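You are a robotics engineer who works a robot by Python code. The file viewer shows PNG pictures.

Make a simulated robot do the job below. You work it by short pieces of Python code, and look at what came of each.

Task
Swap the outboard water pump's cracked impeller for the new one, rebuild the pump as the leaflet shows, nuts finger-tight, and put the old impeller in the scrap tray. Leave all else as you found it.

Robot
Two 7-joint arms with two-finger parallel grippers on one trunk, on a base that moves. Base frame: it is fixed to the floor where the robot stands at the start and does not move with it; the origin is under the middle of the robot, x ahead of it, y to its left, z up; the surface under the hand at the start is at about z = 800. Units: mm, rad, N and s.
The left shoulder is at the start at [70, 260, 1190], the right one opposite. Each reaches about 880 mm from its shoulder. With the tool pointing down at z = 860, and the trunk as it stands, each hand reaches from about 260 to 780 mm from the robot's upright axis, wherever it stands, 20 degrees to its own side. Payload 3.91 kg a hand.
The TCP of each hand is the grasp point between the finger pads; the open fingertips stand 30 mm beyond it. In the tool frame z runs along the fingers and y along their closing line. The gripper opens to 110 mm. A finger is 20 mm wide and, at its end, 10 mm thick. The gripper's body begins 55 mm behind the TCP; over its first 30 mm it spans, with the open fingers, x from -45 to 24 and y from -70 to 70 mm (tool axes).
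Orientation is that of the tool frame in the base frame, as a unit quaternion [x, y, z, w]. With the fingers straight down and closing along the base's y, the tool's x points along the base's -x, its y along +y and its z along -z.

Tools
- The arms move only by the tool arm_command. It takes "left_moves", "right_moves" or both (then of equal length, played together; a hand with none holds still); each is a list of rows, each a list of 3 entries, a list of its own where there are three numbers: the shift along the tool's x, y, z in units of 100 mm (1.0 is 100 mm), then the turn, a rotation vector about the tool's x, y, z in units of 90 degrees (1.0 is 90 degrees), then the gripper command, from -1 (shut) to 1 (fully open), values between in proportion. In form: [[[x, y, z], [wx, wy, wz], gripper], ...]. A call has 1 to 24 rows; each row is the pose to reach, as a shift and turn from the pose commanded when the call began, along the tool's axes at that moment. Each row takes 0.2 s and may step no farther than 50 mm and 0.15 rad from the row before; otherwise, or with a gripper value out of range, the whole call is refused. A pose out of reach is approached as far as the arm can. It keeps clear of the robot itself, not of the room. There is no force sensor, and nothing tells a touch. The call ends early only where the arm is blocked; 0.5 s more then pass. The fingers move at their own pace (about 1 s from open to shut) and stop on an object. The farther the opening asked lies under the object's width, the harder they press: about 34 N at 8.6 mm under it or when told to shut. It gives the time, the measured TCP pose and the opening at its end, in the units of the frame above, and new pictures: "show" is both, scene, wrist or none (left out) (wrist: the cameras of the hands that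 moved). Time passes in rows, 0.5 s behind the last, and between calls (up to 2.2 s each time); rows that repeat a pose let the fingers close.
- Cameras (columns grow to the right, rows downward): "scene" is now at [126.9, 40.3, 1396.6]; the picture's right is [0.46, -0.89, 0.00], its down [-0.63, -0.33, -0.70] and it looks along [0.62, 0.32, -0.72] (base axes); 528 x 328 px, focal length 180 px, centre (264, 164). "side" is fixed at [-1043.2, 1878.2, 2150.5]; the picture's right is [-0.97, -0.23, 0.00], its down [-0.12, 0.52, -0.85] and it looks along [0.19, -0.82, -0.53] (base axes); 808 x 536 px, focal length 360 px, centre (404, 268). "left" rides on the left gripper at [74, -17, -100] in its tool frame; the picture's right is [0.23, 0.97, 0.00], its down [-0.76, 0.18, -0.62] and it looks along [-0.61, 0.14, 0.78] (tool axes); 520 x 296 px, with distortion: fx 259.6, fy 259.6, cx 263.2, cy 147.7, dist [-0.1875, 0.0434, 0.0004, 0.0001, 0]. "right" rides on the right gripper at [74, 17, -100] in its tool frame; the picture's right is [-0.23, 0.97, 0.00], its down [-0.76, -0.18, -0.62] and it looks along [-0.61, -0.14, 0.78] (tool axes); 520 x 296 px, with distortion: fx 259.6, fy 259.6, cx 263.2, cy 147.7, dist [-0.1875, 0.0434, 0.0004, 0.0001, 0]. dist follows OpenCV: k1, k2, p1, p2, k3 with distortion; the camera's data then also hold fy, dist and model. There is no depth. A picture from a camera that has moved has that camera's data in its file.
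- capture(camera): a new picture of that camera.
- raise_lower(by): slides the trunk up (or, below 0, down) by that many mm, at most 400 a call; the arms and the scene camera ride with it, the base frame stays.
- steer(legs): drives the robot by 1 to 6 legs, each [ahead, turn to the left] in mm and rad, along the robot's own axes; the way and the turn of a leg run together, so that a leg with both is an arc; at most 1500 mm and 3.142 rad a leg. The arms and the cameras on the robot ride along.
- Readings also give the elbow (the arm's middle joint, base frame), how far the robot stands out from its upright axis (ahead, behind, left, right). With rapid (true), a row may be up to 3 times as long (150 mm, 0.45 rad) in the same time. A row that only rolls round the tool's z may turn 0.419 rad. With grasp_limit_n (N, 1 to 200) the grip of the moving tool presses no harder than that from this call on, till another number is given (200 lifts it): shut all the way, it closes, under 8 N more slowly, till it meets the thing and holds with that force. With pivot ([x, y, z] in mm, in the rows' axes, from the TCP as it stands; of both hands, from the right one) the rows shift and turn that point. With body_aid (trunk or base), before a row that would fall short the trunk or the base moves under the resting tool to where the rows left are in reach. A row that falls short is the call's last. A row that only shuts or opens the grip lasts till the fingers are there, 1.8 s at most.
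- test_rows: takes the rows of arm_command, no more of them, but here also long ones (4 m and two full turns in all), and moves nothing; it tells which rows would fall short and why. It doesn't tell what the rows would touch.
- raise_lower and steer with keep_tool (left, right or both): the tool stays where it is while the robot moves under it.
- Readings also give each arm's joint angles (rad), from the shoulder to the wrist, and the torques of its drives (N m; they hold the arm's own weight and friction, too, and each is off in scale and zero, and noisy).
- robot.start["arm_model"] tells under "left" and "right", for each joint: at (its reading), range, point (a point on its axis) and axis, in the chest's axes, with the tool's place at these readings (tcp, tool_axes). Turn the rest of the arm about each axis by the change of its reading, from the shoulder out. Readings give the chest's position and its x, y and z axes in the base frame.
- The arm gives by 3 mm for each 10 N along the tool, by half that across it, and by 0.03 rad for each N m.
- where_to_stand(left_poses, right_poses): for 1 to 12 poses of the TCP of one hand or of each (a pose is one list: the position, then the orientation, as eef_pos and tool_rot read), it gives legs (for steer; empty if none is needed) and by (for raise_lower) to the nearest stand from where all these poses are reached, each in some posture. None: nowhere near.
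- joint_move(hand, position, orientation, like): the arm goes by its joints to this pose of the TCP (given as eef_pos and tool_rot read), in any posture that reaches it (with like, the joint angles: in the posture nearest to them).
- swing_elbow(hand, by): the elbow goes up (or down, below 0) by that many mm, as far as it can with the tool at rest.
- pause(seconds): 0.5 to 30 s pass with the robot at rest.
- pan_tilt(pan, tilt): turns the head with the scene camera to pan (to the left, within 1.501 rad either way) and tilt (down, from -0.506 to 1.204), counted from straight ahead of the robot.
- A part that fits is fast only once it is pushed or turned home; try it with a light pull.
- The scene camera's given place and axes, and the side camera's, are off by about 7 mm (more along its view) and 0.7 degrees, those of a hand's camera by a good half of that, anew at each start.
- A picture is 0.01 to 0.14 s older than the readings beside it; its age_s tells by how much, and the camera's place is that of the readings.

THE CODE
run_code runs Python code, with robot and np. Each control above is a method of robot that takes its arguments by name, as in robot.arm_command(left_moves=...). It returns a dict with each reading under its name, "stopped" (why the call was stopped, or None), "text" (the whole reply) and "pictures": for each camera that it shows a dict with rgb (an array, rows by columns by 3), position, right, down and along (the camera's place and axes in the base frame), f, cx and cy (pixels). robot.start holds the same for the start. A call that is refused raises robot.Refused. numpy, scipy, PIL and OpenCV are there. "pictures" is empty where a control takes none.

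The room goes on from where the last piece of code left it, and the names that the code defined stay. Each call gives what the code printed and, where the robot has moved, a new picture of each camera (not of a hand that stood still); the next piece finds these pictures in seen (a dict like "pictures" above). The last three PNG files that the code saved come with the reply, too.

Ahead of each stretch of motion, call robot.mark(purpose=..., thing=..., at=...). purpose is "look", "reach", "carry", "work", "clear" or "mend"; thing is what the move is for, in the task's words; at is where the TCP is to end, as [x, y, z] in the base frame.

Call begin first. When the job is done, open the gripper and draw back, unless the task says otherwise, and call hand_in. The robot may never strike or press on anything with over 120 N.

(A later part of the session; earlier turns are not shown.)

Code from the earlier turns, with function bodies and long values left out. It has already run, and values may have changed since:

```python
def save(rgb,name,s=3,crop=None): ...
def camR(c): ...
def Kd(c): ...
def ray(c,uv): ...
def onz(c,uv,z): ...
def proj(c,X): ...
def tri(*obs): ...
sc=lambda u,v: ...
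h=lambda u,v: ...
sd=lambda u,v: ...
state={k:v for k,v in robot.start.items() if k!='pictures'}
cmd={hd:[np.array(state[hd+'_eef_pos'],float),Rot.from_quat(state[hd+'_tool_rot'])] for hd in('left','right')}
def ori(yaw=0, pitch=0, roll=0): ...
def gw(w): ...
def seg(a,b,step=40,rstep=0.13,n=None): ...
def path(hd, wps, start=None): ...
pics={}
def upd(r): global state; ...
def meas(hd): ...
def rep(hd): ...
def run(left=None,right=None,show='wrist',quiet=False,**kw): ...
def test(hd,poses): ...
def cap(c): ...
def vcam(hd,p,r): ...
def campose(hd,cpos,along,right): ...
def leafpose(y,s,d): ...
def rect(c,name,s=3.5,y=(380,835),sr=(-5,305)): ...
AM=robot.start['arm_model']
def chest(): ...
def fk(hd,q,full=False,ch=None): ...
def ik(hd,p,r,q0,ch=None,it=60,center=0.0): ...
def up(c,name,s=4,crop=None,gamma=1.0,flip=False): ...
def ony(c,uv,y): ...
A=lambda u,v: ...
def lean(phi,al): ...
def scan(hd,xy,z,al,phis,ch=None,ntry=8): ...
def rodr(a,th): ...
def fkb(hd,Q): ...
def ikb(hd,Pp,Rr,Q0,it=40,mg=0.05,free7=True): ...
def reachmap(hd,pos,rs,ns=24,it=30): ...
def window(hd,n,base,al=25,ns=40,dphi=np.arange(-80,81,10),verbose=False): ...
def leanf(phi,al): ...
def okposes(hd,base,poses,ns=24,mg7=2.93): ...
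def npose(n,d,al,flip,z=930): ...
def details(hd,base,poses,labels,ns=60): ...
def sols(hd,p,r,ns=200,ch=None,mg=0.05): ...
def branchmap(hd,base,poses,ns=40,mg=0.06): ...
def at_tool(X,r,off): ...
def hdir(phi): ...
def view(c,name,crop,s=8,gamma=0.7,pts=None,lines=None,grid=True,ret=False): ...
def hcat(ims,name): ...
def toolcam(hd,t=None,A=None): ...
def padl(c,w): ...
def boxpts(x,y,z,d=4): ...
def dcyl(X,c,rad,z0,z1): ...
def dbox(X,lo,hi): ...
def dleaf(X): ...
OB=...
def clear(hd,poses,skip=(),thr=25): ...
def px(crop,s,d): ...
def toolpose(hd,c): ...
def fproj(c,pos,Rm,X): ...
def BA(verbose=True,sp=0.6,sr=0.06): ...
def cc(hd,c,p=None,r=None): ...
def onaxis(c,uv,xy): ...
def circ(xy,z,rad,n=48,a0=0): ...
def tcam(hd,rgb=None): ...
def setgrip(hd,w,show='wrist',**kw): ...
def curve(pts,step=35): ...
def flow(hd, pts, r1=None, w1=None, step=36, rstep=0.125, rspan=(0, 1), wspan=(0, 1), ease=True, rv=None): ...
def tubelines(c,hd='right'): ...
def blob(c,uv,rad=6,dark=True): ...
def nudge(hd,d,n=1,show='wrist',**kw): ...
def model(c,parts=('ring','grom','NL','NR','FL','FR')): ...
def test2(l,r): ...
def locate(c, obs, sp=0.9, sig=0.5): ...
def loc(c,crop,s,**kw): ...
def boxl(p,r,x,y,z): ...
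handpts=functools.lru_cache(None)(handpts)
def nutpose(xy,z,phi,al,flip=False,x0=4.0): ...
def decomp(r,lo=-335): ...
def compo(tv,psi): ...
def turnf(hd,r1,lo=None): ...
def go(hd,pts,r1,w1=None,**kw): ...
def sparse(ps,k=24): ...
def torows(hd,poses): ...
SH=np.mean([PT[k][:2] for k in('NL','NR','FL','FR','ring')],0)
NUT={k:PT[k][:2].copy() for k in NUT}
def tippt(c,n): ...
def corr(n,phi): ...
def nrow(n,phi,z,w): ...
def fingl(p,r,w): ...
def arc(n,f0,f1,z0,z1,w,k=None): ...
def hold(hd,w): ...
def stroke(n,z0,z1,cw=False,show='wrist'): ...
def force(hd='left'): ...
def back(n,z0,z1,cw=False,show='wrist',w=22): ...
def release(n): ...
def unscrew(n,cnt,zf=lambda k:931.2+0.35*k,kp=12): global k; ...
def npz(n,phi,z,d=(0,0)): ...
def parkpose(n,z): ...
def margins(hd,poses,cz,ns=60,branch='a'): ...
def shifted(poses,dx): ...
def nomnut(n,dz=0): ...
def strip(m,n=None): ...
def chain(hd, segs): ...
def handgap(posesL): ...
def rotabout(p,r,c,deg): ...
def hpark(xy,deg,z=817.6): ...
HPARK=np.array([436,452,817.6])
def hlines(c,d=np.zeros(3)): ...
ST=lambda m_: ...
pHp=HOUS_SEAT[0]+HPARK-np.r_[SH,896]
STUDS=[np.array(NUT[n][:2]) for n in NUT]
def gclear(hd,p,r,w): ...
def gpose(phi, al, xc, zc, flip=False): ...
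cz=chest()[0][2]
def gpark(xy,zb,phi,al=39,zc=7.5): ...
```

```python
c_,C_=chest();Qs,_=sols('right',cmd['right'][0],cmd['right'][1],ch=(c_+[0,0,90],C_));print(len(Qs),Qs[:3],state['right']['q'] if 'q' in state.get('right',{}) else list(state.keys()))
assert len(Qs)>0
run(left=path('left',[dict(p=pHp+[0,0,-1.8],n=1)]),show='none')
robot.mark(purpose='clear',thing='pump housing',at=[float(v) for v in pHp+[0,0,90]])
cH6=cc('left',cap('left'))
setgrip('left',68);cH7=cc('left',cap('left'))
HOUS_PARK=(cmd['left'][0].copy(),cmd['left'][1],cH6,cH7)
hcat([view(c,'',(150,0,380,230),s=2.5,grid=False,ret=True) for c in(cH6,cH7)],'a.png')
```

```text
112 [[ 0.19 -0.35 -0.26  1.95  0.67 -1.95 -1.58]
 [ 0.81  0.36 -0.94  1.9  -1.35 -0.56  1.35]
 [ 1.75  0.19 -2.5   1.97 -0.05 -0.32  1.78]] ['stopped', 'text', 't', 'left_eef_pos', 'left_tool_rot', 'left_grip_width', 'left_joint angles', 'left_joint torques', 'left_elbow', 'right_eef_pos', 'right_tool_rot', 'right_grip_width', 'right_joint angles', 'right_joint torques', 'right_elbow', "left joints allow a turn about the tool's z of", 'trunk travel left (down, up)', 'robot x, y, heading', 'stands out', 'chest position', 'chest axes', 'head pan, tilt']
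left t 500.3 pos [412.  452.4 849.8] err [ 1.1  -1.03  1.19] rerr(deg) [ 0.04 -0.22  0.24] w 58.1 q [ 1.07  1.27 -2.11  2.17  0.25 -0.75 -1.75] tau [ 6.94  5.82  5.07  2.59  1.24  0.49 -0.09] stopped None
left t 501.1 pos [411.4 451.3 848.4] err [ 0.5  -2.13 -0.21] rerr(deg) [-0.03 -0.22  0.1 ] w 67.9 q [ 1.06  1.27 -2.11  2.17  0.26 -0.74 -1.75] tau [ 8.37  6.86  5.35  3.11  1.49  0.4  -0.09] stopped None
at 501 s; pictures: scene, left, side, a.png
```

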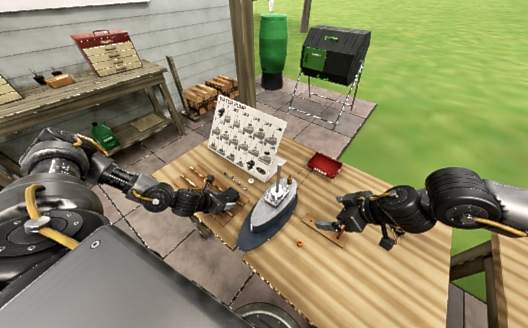

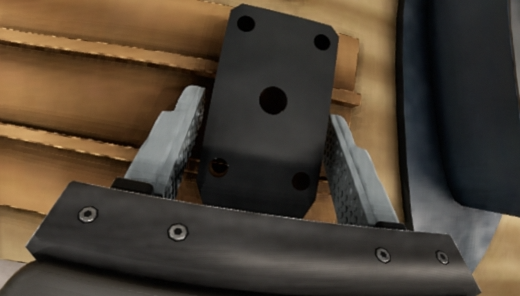

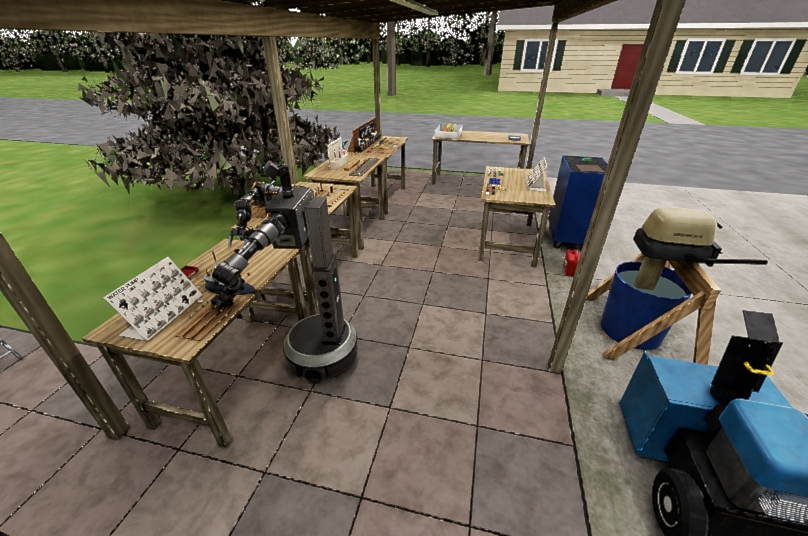

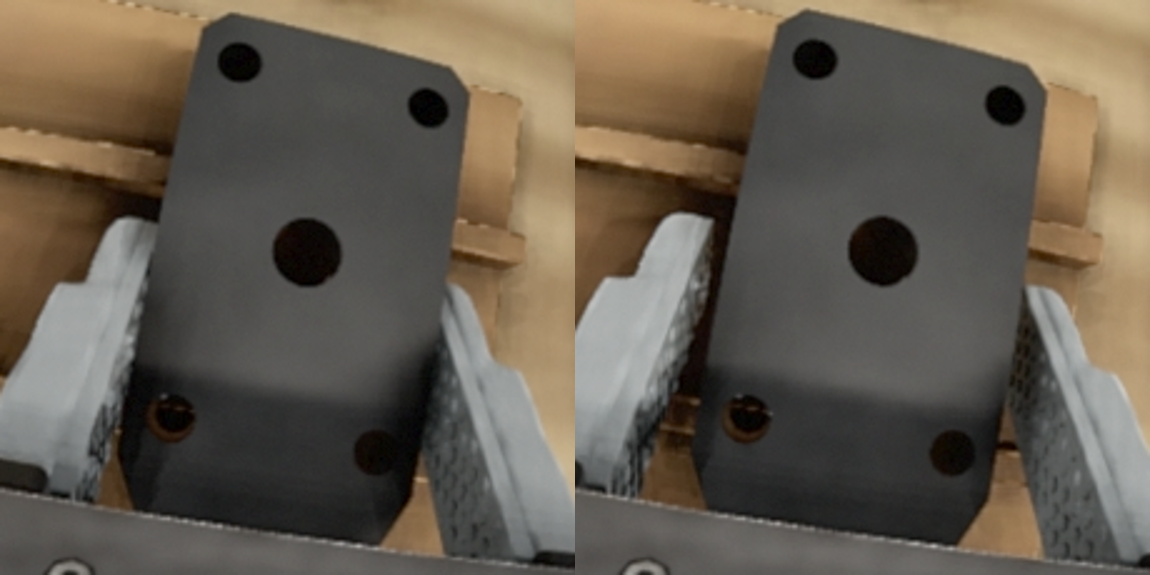

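```python
z0=state['left_eef_pos'][2];print(state['right_joint angles'])
r=upd(robot.raise_lower(by=90,keep_tool='right'));print(r['stopped'],state['chest position'],state['left_eef_pos'],state['right_eef_pos'],state['right_joint angles'],state['trunk travel left (down, up)'])
print(r['text'][:400])
```

```text
[1.524, 0.464, -1.696, 2.075, -0.843, -0.281, 1.78]
None [75.7, 5.9, 1361.9] [413.3, 451.3, 938.3] [538.1, 69.4, 1005.4] [1.333, 0.457, -1.775, 1.95, -0.693, -0.37, 1.548] [-874.0, 66.0]
t: 503.1
left_eef_pos: [413.3, 451.3, 938.3]
left_tool_rot: [0.936, -0.002, 0.352, 0.001]
left_grip_width: 67.9
left_joint angles: [1.058, 1.271, -2.108, 2.166, 0.255, -0.747, -1.749]
left_joint torques: [8.72, 7.18, 5.52, 3.5, 1.37, 0.39, -0.04]
left_elbow: [146.8, 639.8, 1281.7]
right_eef_pos: [538.1, 69.4, 1005.4]
right_tool_rot: [-0.63, 0.712, 0.206, 0.232]
right_grip_width: 109.9
right_joint 
at 503 s; pictures: scene, left, side
```

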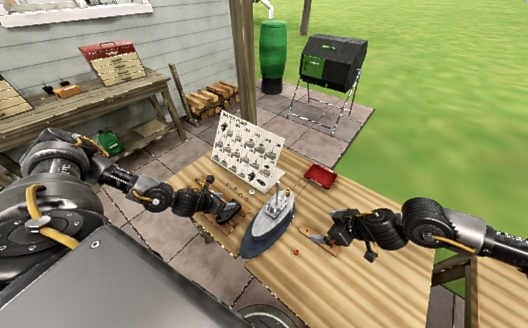

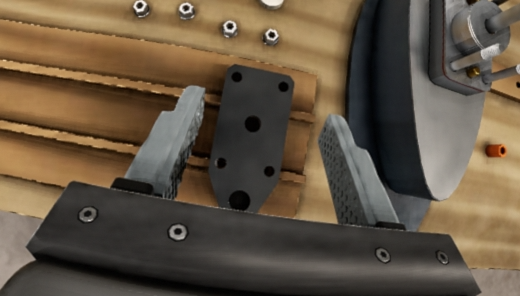

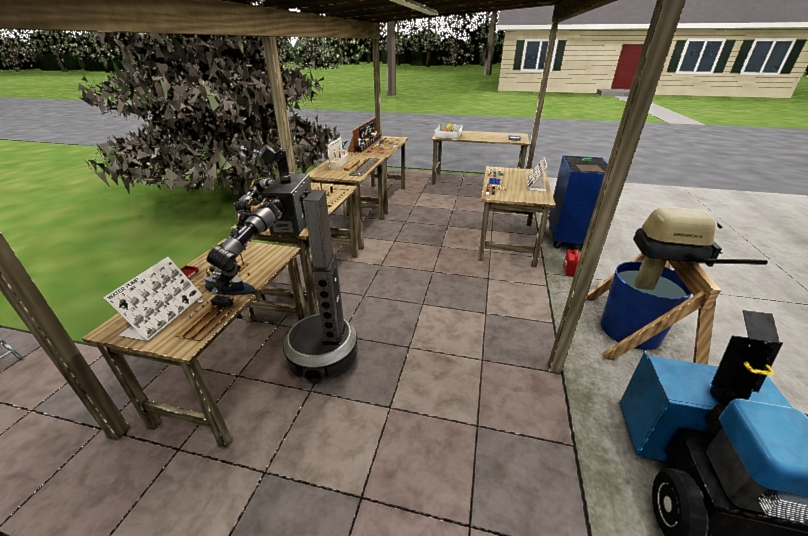

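```python
cmd['left']=[cmd['left'][0]+[1.2,0,90],cmd['left'][1]]
cmd['right']=[cmd['right'][0]+[2.0,0,0],cmd['right'][1]]
hp_=HPARK.copy()
OB['housP']=lambda X:dbox(X,[357,422,810],[484,482,848])
OB['hous']=lambda X:dbox(X,[499,249,876],[593,310,896])
OB['cup']=lambda X:dcyl(X,SH,23,896,916)
for n in NUT: OB['s'+n]=(lambda s:(lambda X:dcyl(X,s,3.8,880,939.6)))(np.array(NUT[n][:2]))
ALC=38.5
pC,rC=gpose(180,ALC,0.3,903.5);aC=rC.apply([0,0,1])
preC=pC-aC*38+[0,0,4]
pp=chain('left',[([[420,400,990],[450,310,985],preC],rC,dict(w=56,rspan=(0,0.8)))])
print(len(pp),test('left',sparse(pp+[(pC,rC,gw(56))])))
print(clear('left',pp))
print(pC,preC,clear('left',[(pC,rC,gw(54))]))
print([ (p.round(0),np.round(r.apply([0,0,1]),2)) for p,r,g in pp[::3]])
```

```text
24 every row is in reach
{('fing', 'sNR'): (2.2, 22), ('fing', 'sNL'): (8.0, 23), ('fing', 'shaft'): (23.0, 23)}
[535.42 279.01 933.2 ] [511.76 279.01 966.94] {('fing', 'shaft'): (21.0, 0), ('fing', 'hous'): (7.5, 0), ('fing', 'sNL'): (5.5, 0), ('fing', 'sNR'): (5.9, 0), ('fing', 'sFL'): (17.8, 0), ('fing', 'sFR'): (16.9, 0), ('fing', 'cup'): (4.0, 0), ('body', 'shaft'): (3.6, 0)}
[(array([413., 447., 944.]), array([ 0.65, -0.  , -0.76])), (array([416., 429., 962.]), array([ 0.65, -0.  , -0.76])), (array([419., 409., 977.]), array([ 0.65, -0.  , -0.76])), (array([425., 387., 985.]), array([ 0.64, -0.  , -0.77])), (array([433., 363., 988.]), array([ 0.64, -0.  , -0.77])), (array([441., 339., 986.]), array([ 0.63, -0.  , -0.78])), (array([454., 317., 983.]), array([ 0.63, -0.  , -0.78])), (array([472., 300., 979.]), array([ 0.62, -0.  , -0.78]))]
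at 503 s; pictures: scene, side
```

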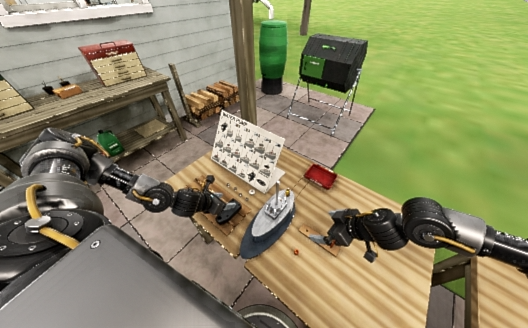

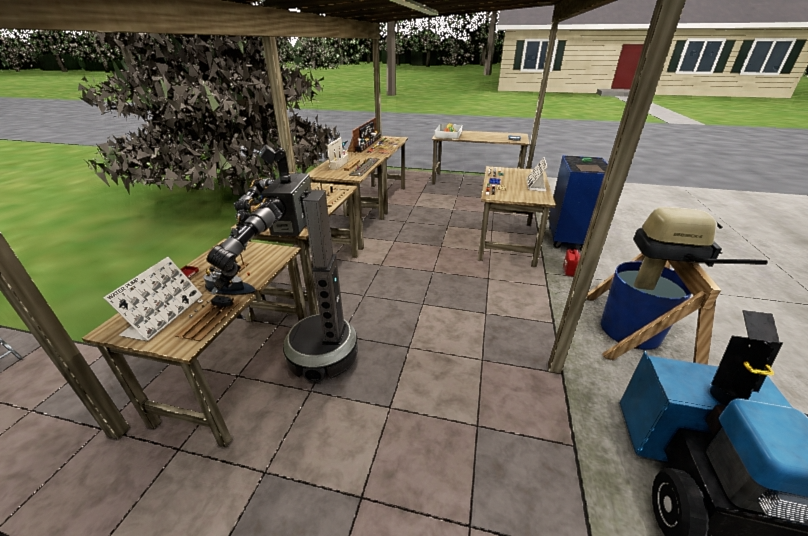

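```python
preC=pC-aC*38+[0,0,8]
pp=chain('left',[([[420,400,995],[462,284,1000],preC],rC,dict(w=56,rspan=(0,0.8)))])
cl=clear('left',pp);print(len(pp),cl)
assert min(v[0] for v in cl.values())>8
robot.mark(purpose='reach',thing='pump cup (liner)',at=[float(v) for v in pC])
run(left=pp)
cC1=cc('left',pics['left']);print(cC1['tp'],cC1['tp']-preC)
def plines(c,d=np.zeros(3),cup=True,zc=916,rc=23):
    l=[circ(NUT[m_],939.4,3.2) for m_ in NUT]+[circ(NUT[m_],896,3.5) for m_ in NUT]
    if cup: l+=[circ(SH,zc,rc),circ(SH,896,rc),circ(SH,zc,6)]
    return [proj(c,x+d) for x in l]
view(cC1,'a.png',(170,20,370,200),s=5.5,gamma=0.9,lines=plines(cC1))
```

```text
24 {('fing', 'sNL'): (10.0, 23), ('fing', 'sNR'): (10.3, 23), ('fing', 'shaft'): (23.0, 23)}
left t 509.3 pos [512.1 276.5 970.3] err [ 0.34 -2.51 -0.64] rerr(deg) [-0.15 -0.14  0.07] w 56.6 q [ 1.39  0.59 -2.09  2.15 -0.77 -1.09  2.64] tau [16.35  0.15  6.22  1.8   0.78 -0.31 -0.12] stopped None
[511.9  276.49 970.17] [ 0.14 -2.51 -0.77]
at 509 s; pictures: scene, left, side, a.png
```

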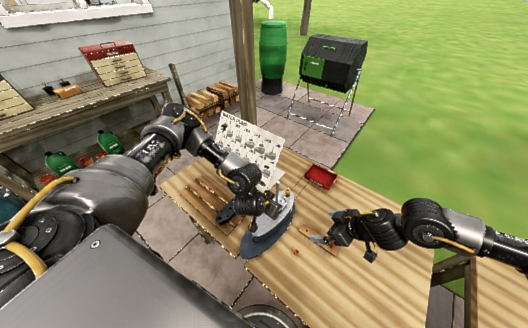

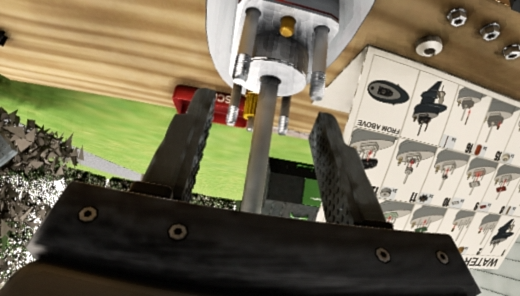

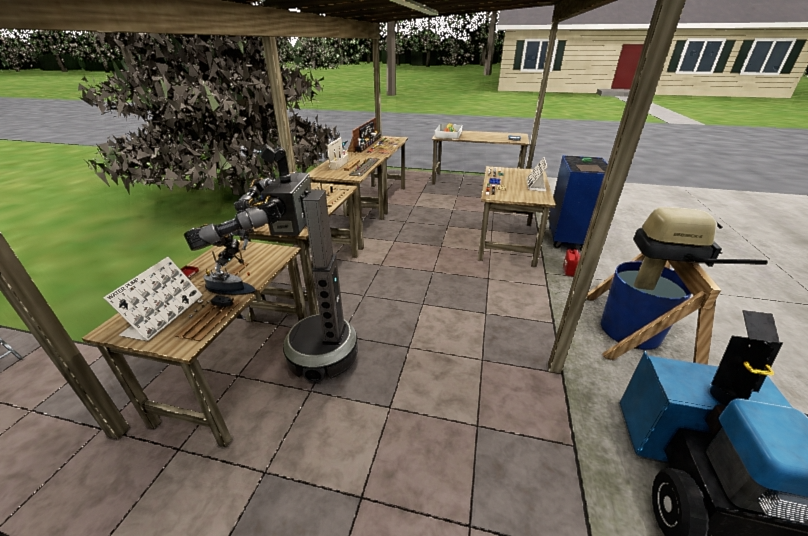

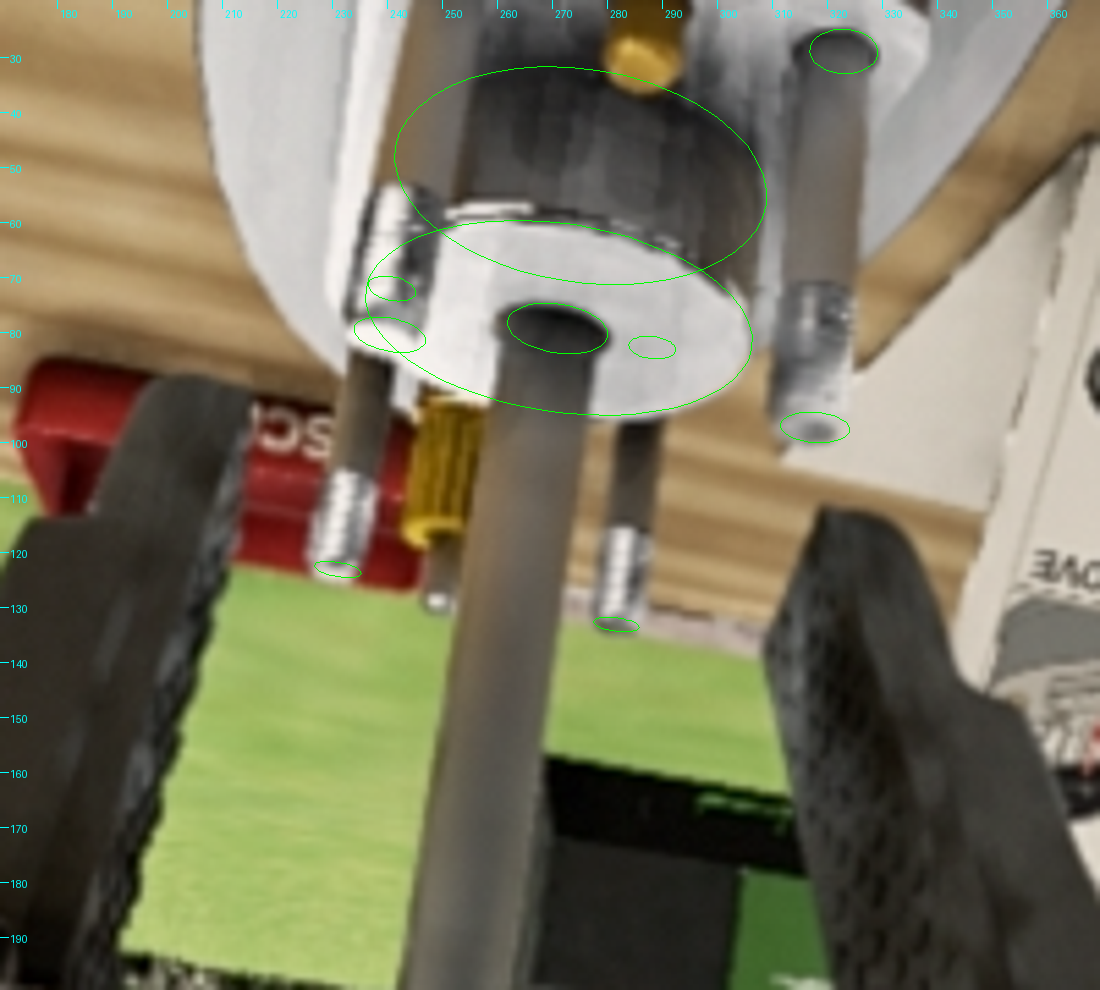

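```python
corC=np.array([-0.2,2.1,0.5])
run(left=path('left',[dict(p=pC+corC-aC*14+[0,0,2],n=2),dict(p=pC+corC,n=3,w=54)]))
cC2=cc('left',pics['left']);print(cC2['tp']-pC)
view(cC2,'a.png',(170,20,370,200),s=5.5,gamma=0.9,lines=plines(cC2))
cR=cc('right',cap('right'));view(cR,'b.png',(240,70,360,190),s=8,gamma=0.8,lines=plines(cR))
```

```text
left t 511.0 pos [535.2 280.5 935. ] err [-0.02 -0.61  1.3 ] rerr(deg) [ 0.08 -0.04 -0.22] w 54.2 q [ 1.32  0.6  -2.1   2.01 -0.5  -1.03  2.35] tau [16.65  0.69  6.35  1.63  1.08 -0.06 -0.08] stopped None
[-1.55  1.08  1.97]
at 511 s; pictures: scene, left, side, a.png, b.png
```

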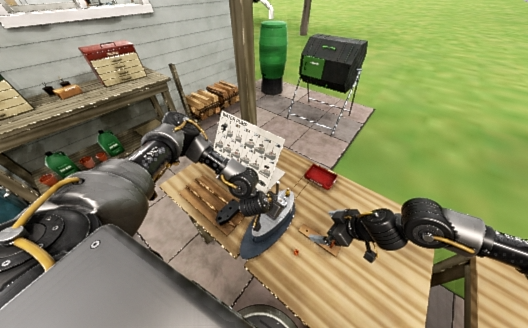

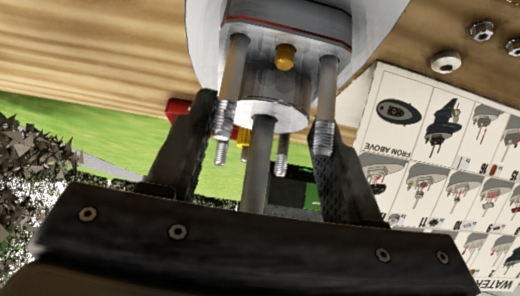

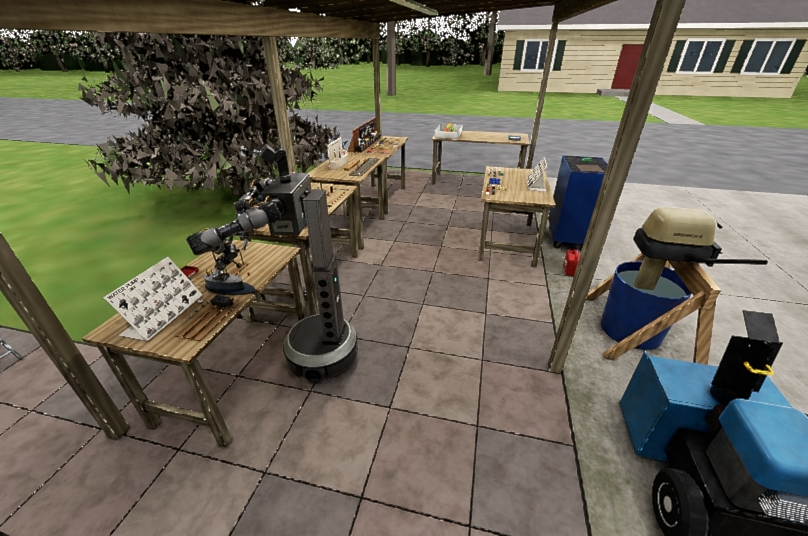

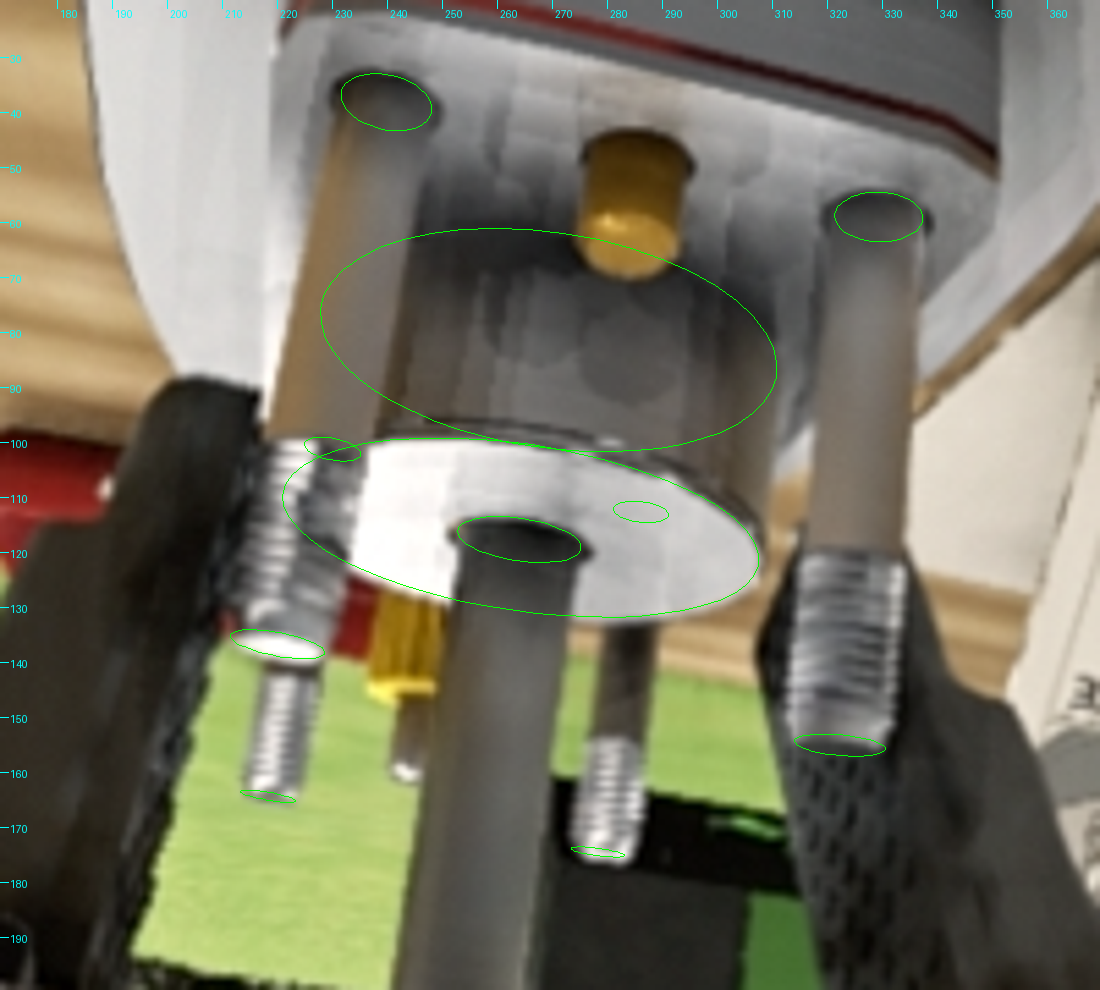

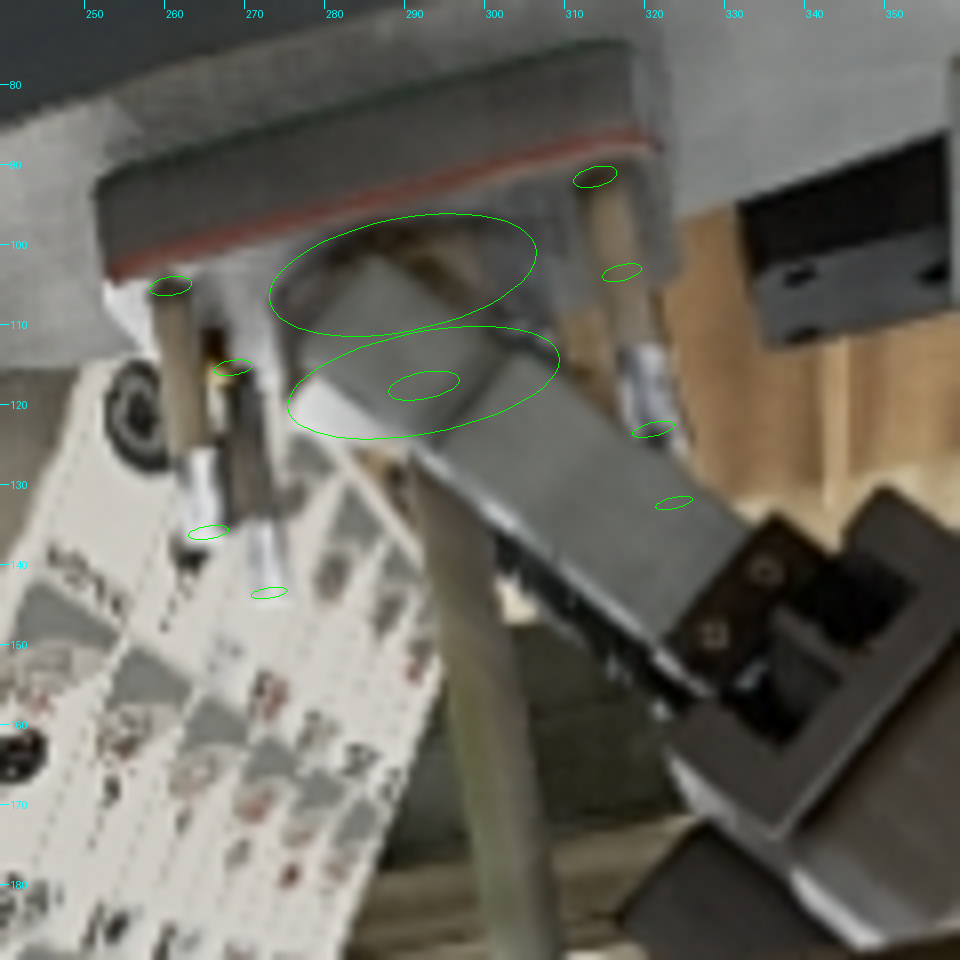

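```python
tgt=cmd['left'][0]+[0.7,-0.9,-1.6]
run(left=path('left',[dict(p=tgt,n=1)])+[(tgt,rC,-1.0)],grasp_limit_n=200)
cC3=cc('left',cap('left'));print(cC3['tp']-pC)
view(cC3,'a.png',(170,20,370,200),s=5.5,gamma=0.9,lines=plines(cC3))
cR=cc('right',cap('right'));view(cR,'b.png',(240,70,360,190),s=8,gamma=0.8,lines=plines(cR))
```

```text
left t 512.2 pos [536.  280.2 932.5] err [ 0.08 -0.01  0.4 ] rerr(deg) [ 0.08 -0.04 -0.22] w 46.3 q [ 1.31  0.6  -2.11  2.   -0.49 -1.03  2.34] tau [16.94  0.84  6.35  2.17  0.91 -0.07 -0.1 ] stopped None
[-0.2   0.35 -0.97]
at 512 s; pictures: scene, left, side, a.png, b.png
```

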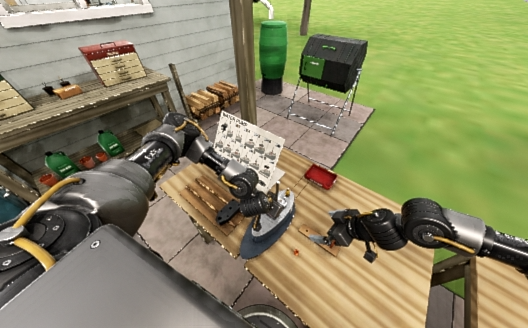

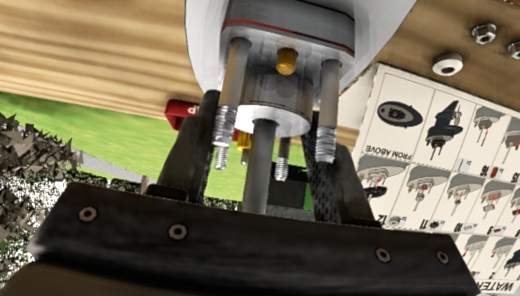

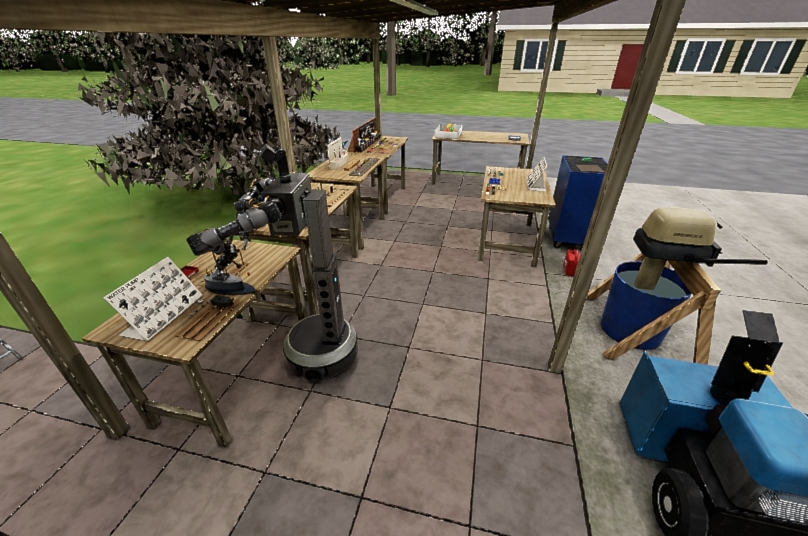

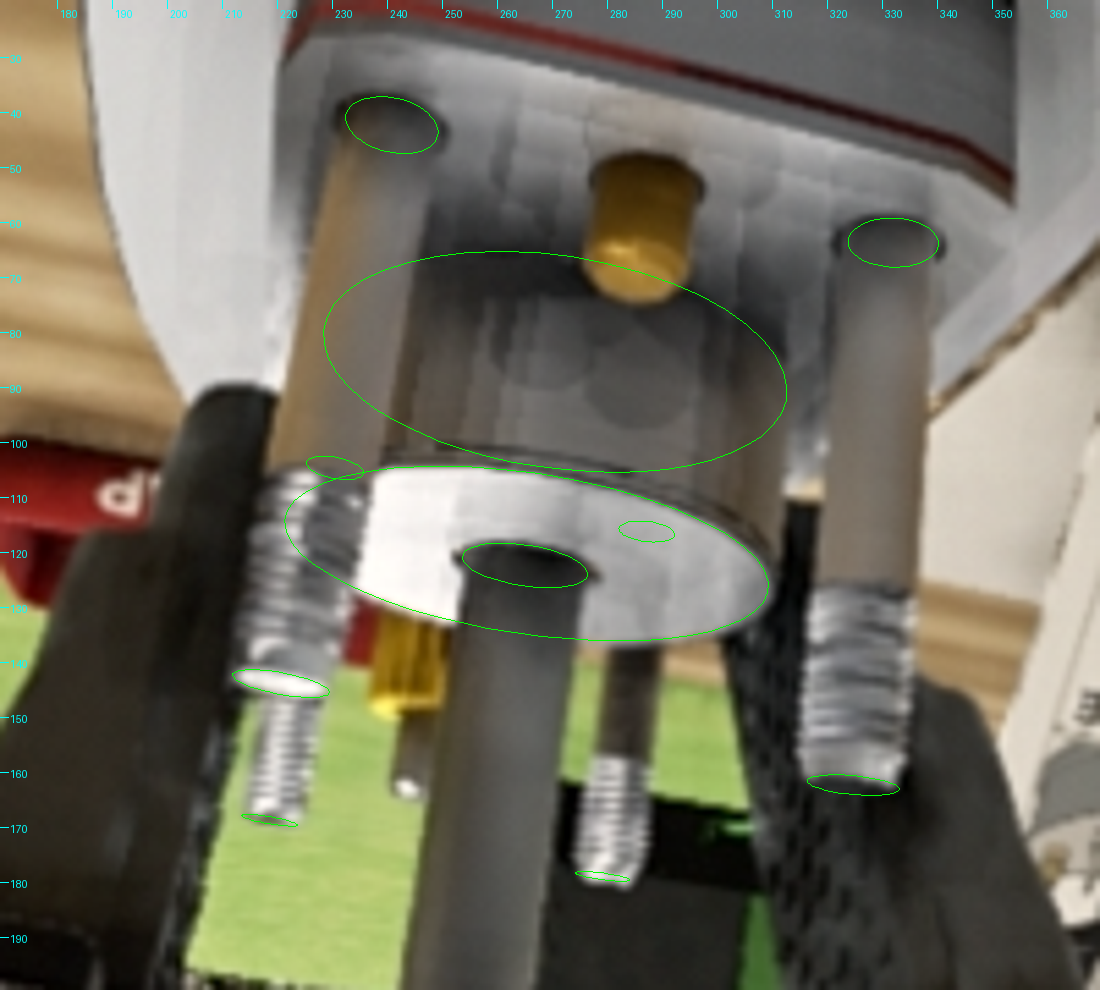

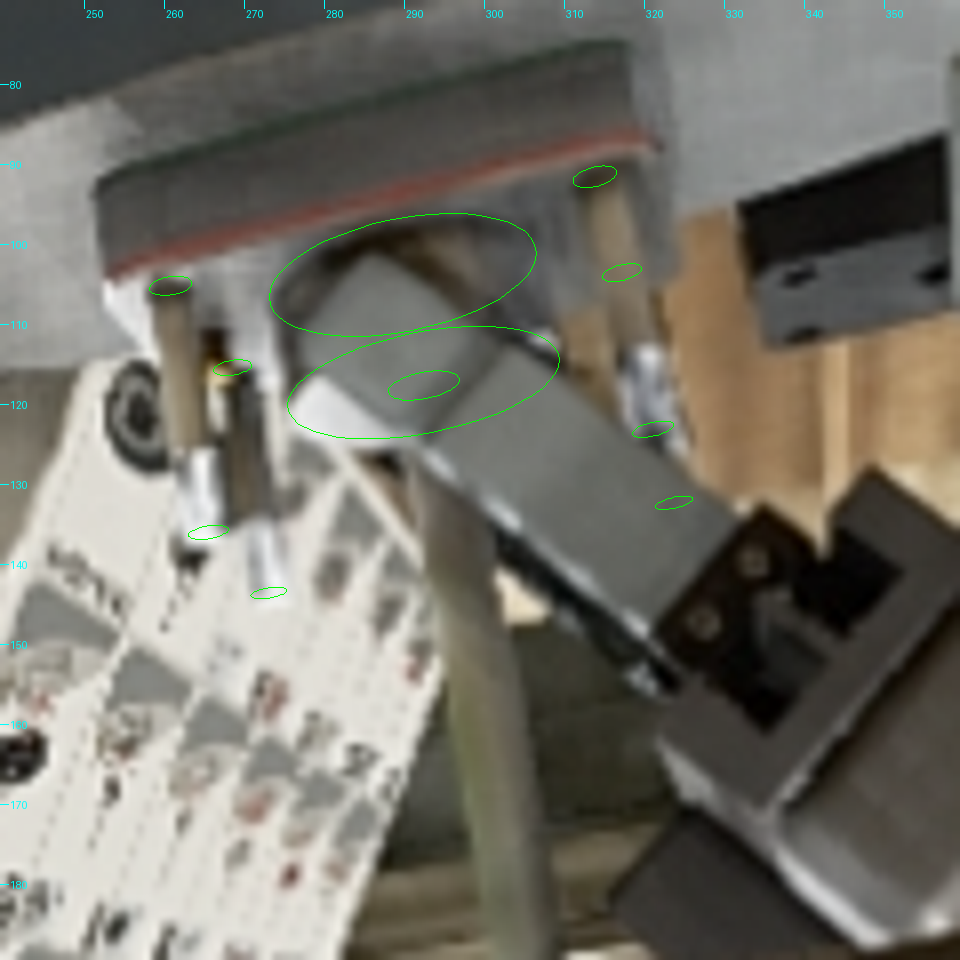

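```python
CUP_SEAT=(cmd['left'][0].copy(),rC,cC3)
robot.mark(purpose='work',thing='pump cup (liner)',at=[float(v) for v in CUP_SEAT[0]+[0,0,178]])
cC4=nudge('left',[0,0,6],n=3);print(cC4['tp']-cC3['tp'])
view(cC4,'a.png',(190,20,350,170),s=6.5,gamma=0.7,lines=plines(cC4,cup=False))
```

```text
left t 513.3 pos [535.8 280.1 937.6] err [-0.12 -0.11 -0.5 ] rerr(deg) [ 0.08 -0.04 -0.22] w 46.3 q [ 1.32  0.6  -2.09  2.01 -0.53 -1.03  2.37] tau [17.95  0.97  6.74  1.83  1.09 -0.08 -0.07] stopped None
[ 0.44 -0.21  5.82]
at 513 s; pictures: scene, left, side, a.png
```

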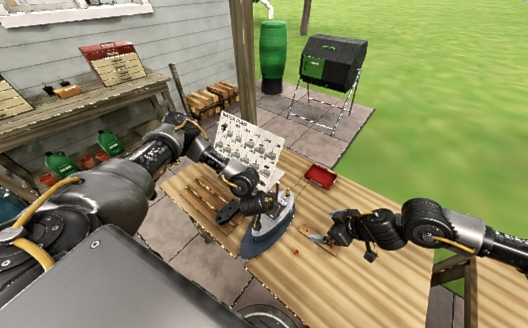

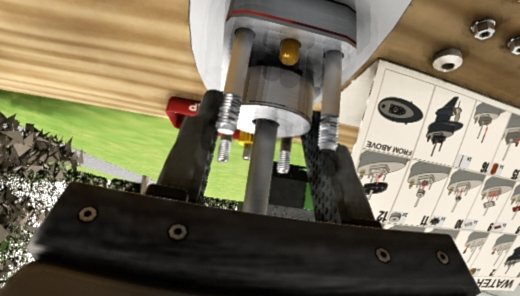

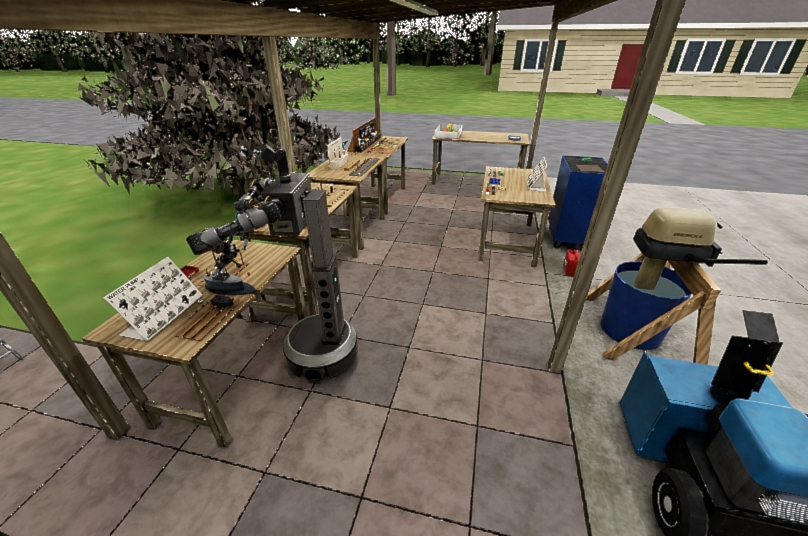

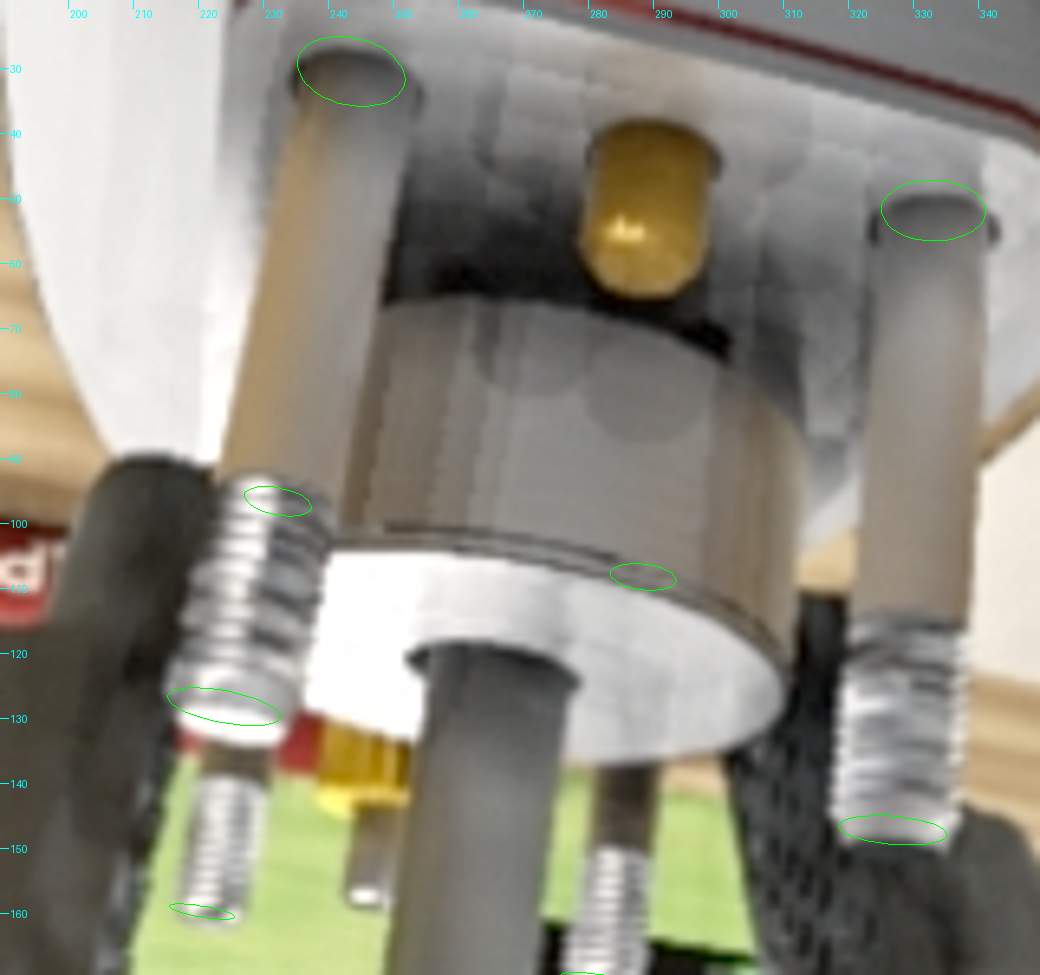

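```python
cC5=nudge('left',[0,0.2,26],n=4);print(cC5['tp']-cC3['tp'])
CUP_32=(cmd['left'][0].copy(),cC5)
view(cC5,'a.png',(210,0,350,140),s=7.5,gamma=0.45,lines=plines(cC5,cup=False))
cR=cc('right',cap('right'));view(cR,'b.png',(255,80,330,140),s=14,gamma=0.55)
```

```text
left t 514.5 pos [535.7 278.9 964. ] err [-0.22 -1.51 -0.1 ] rerr(deg) [ 0.04 -0.04 -0.11] w 46.3 q [ 1.36  0.6  -2.04  2.07 -0.7  -1.03  2.51] tau [17.57 -0.16  7.02  1.74  0.86 -0.33 -0.06] stopped None
[-0.31 -0.88 32.22]
at 515 s; pictures: scene, left, side, a.png, b.png
```

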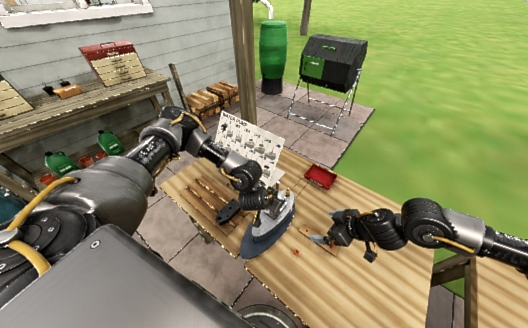

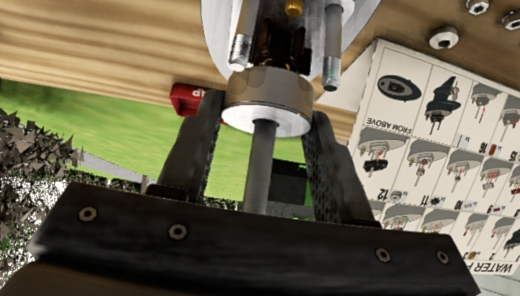

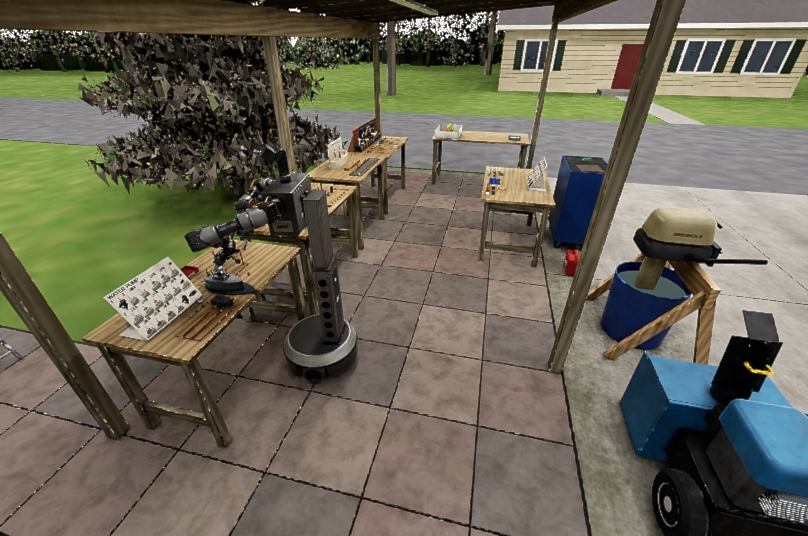

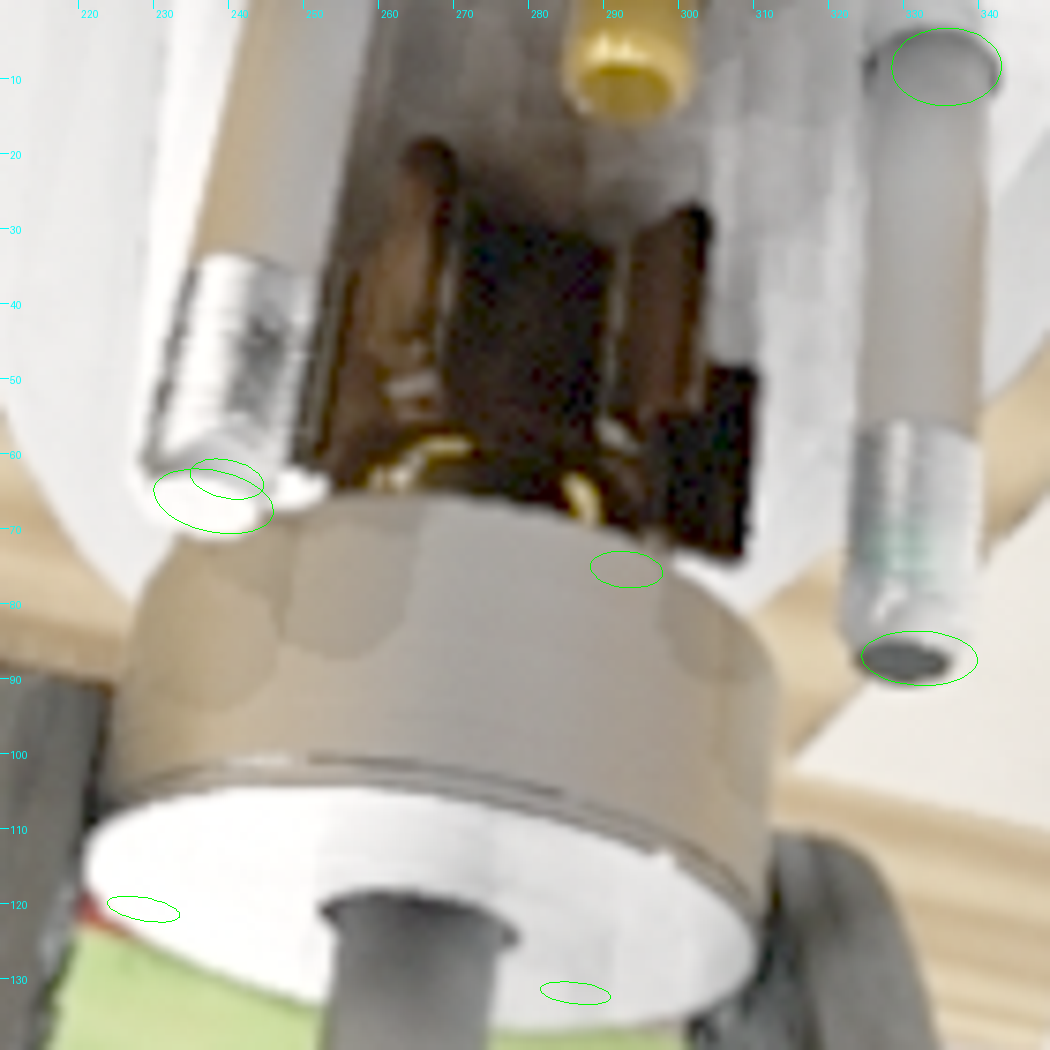

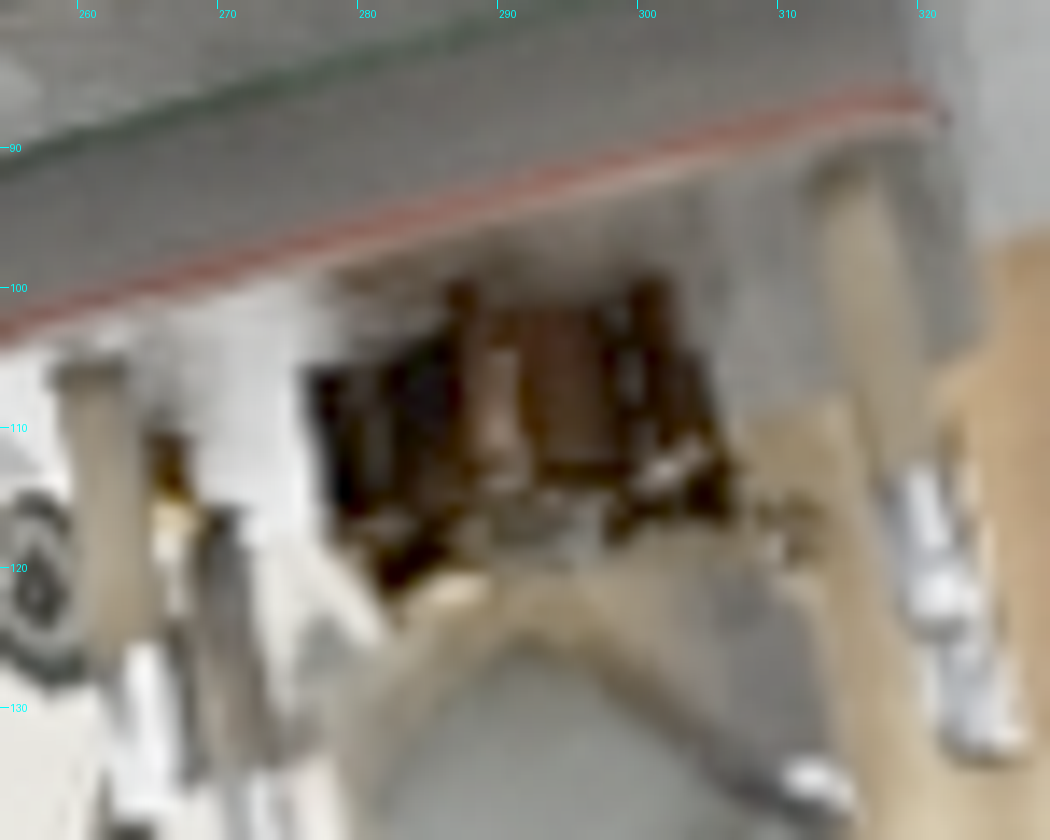

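```python
def along(p0,r0,z,deg,d=(0,0)):
    p,r=rotabout(p0,r0,SH,deg);return p+[d[0],d[1],z],r
def slide(p0,r0,z0,z1,g,n,zr=(48,150),dmax=-15,d=(0,0),d0=None):
    out=[];d0=d if d0 is None else d0
    for a in np.linspace(0,1,n+1)[1:]:
        z=z0+(z1-z0)*a;dd=np.array(d0)+(np.array(d)-np.array(d0))*a
        out.append(along(p0,r0,z,dmax*np.clip((z-zr[0])/(zr[1]-zr[0]),0,1),dd)+(g,))
    return out
pp=slide(CUP_SEAT[0],rC,32,142,-1.0,6,d=(0,0.7))
pp2=slide(CUP_SEAT[0],rC,142,176,-1.0,2,d=(0,0.7))
print(test('left',pp+pp2),clear('left',[(p,r,gw(46)) for p,r,g in pp+pp2],skip=('cup',)))
run(left=pp)
cC6=cc('left',pics['left']);CUP_142=(cmd['left'][0].copy(),cmd['left'][1],cC6)
view(cC6,'a.png',(200,40,340,170),s=7.5,gamma=0.8,lines=[proj(cC6,circ(SH,1064,4)),proj(cC6,circ(SH,1062,6))])
cR=cc('right',cap('right'));cOld=cR;view(cR,'b.png',(255,80,330,140),s=14,gamma=0.55,lines=[proj(cR,circ(SH,896,20.5)),proj(cR,circ(SH,913,20.5))])
```

```text
every row is in reach {('fing', 'shaft'): (15.1, 0), ('body', 'shaft'): (3.1, 0)}
left t 516.3 pos [ 537.9  281.6 1075. ] err [ 1.4  -1.67  0.9 ] rerr(deg) [ 0.06  0.02 -0.27] w 46.3 q [ 1.62  0.72 -1.96  2.26 -0.85 -0.76  2.45] tau [17.27 -2.42  7.62  0.63  1.26 -0.34 -0.03] stopped None
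at 516 s; pictures: scene, left, side, a.png, b.png
```

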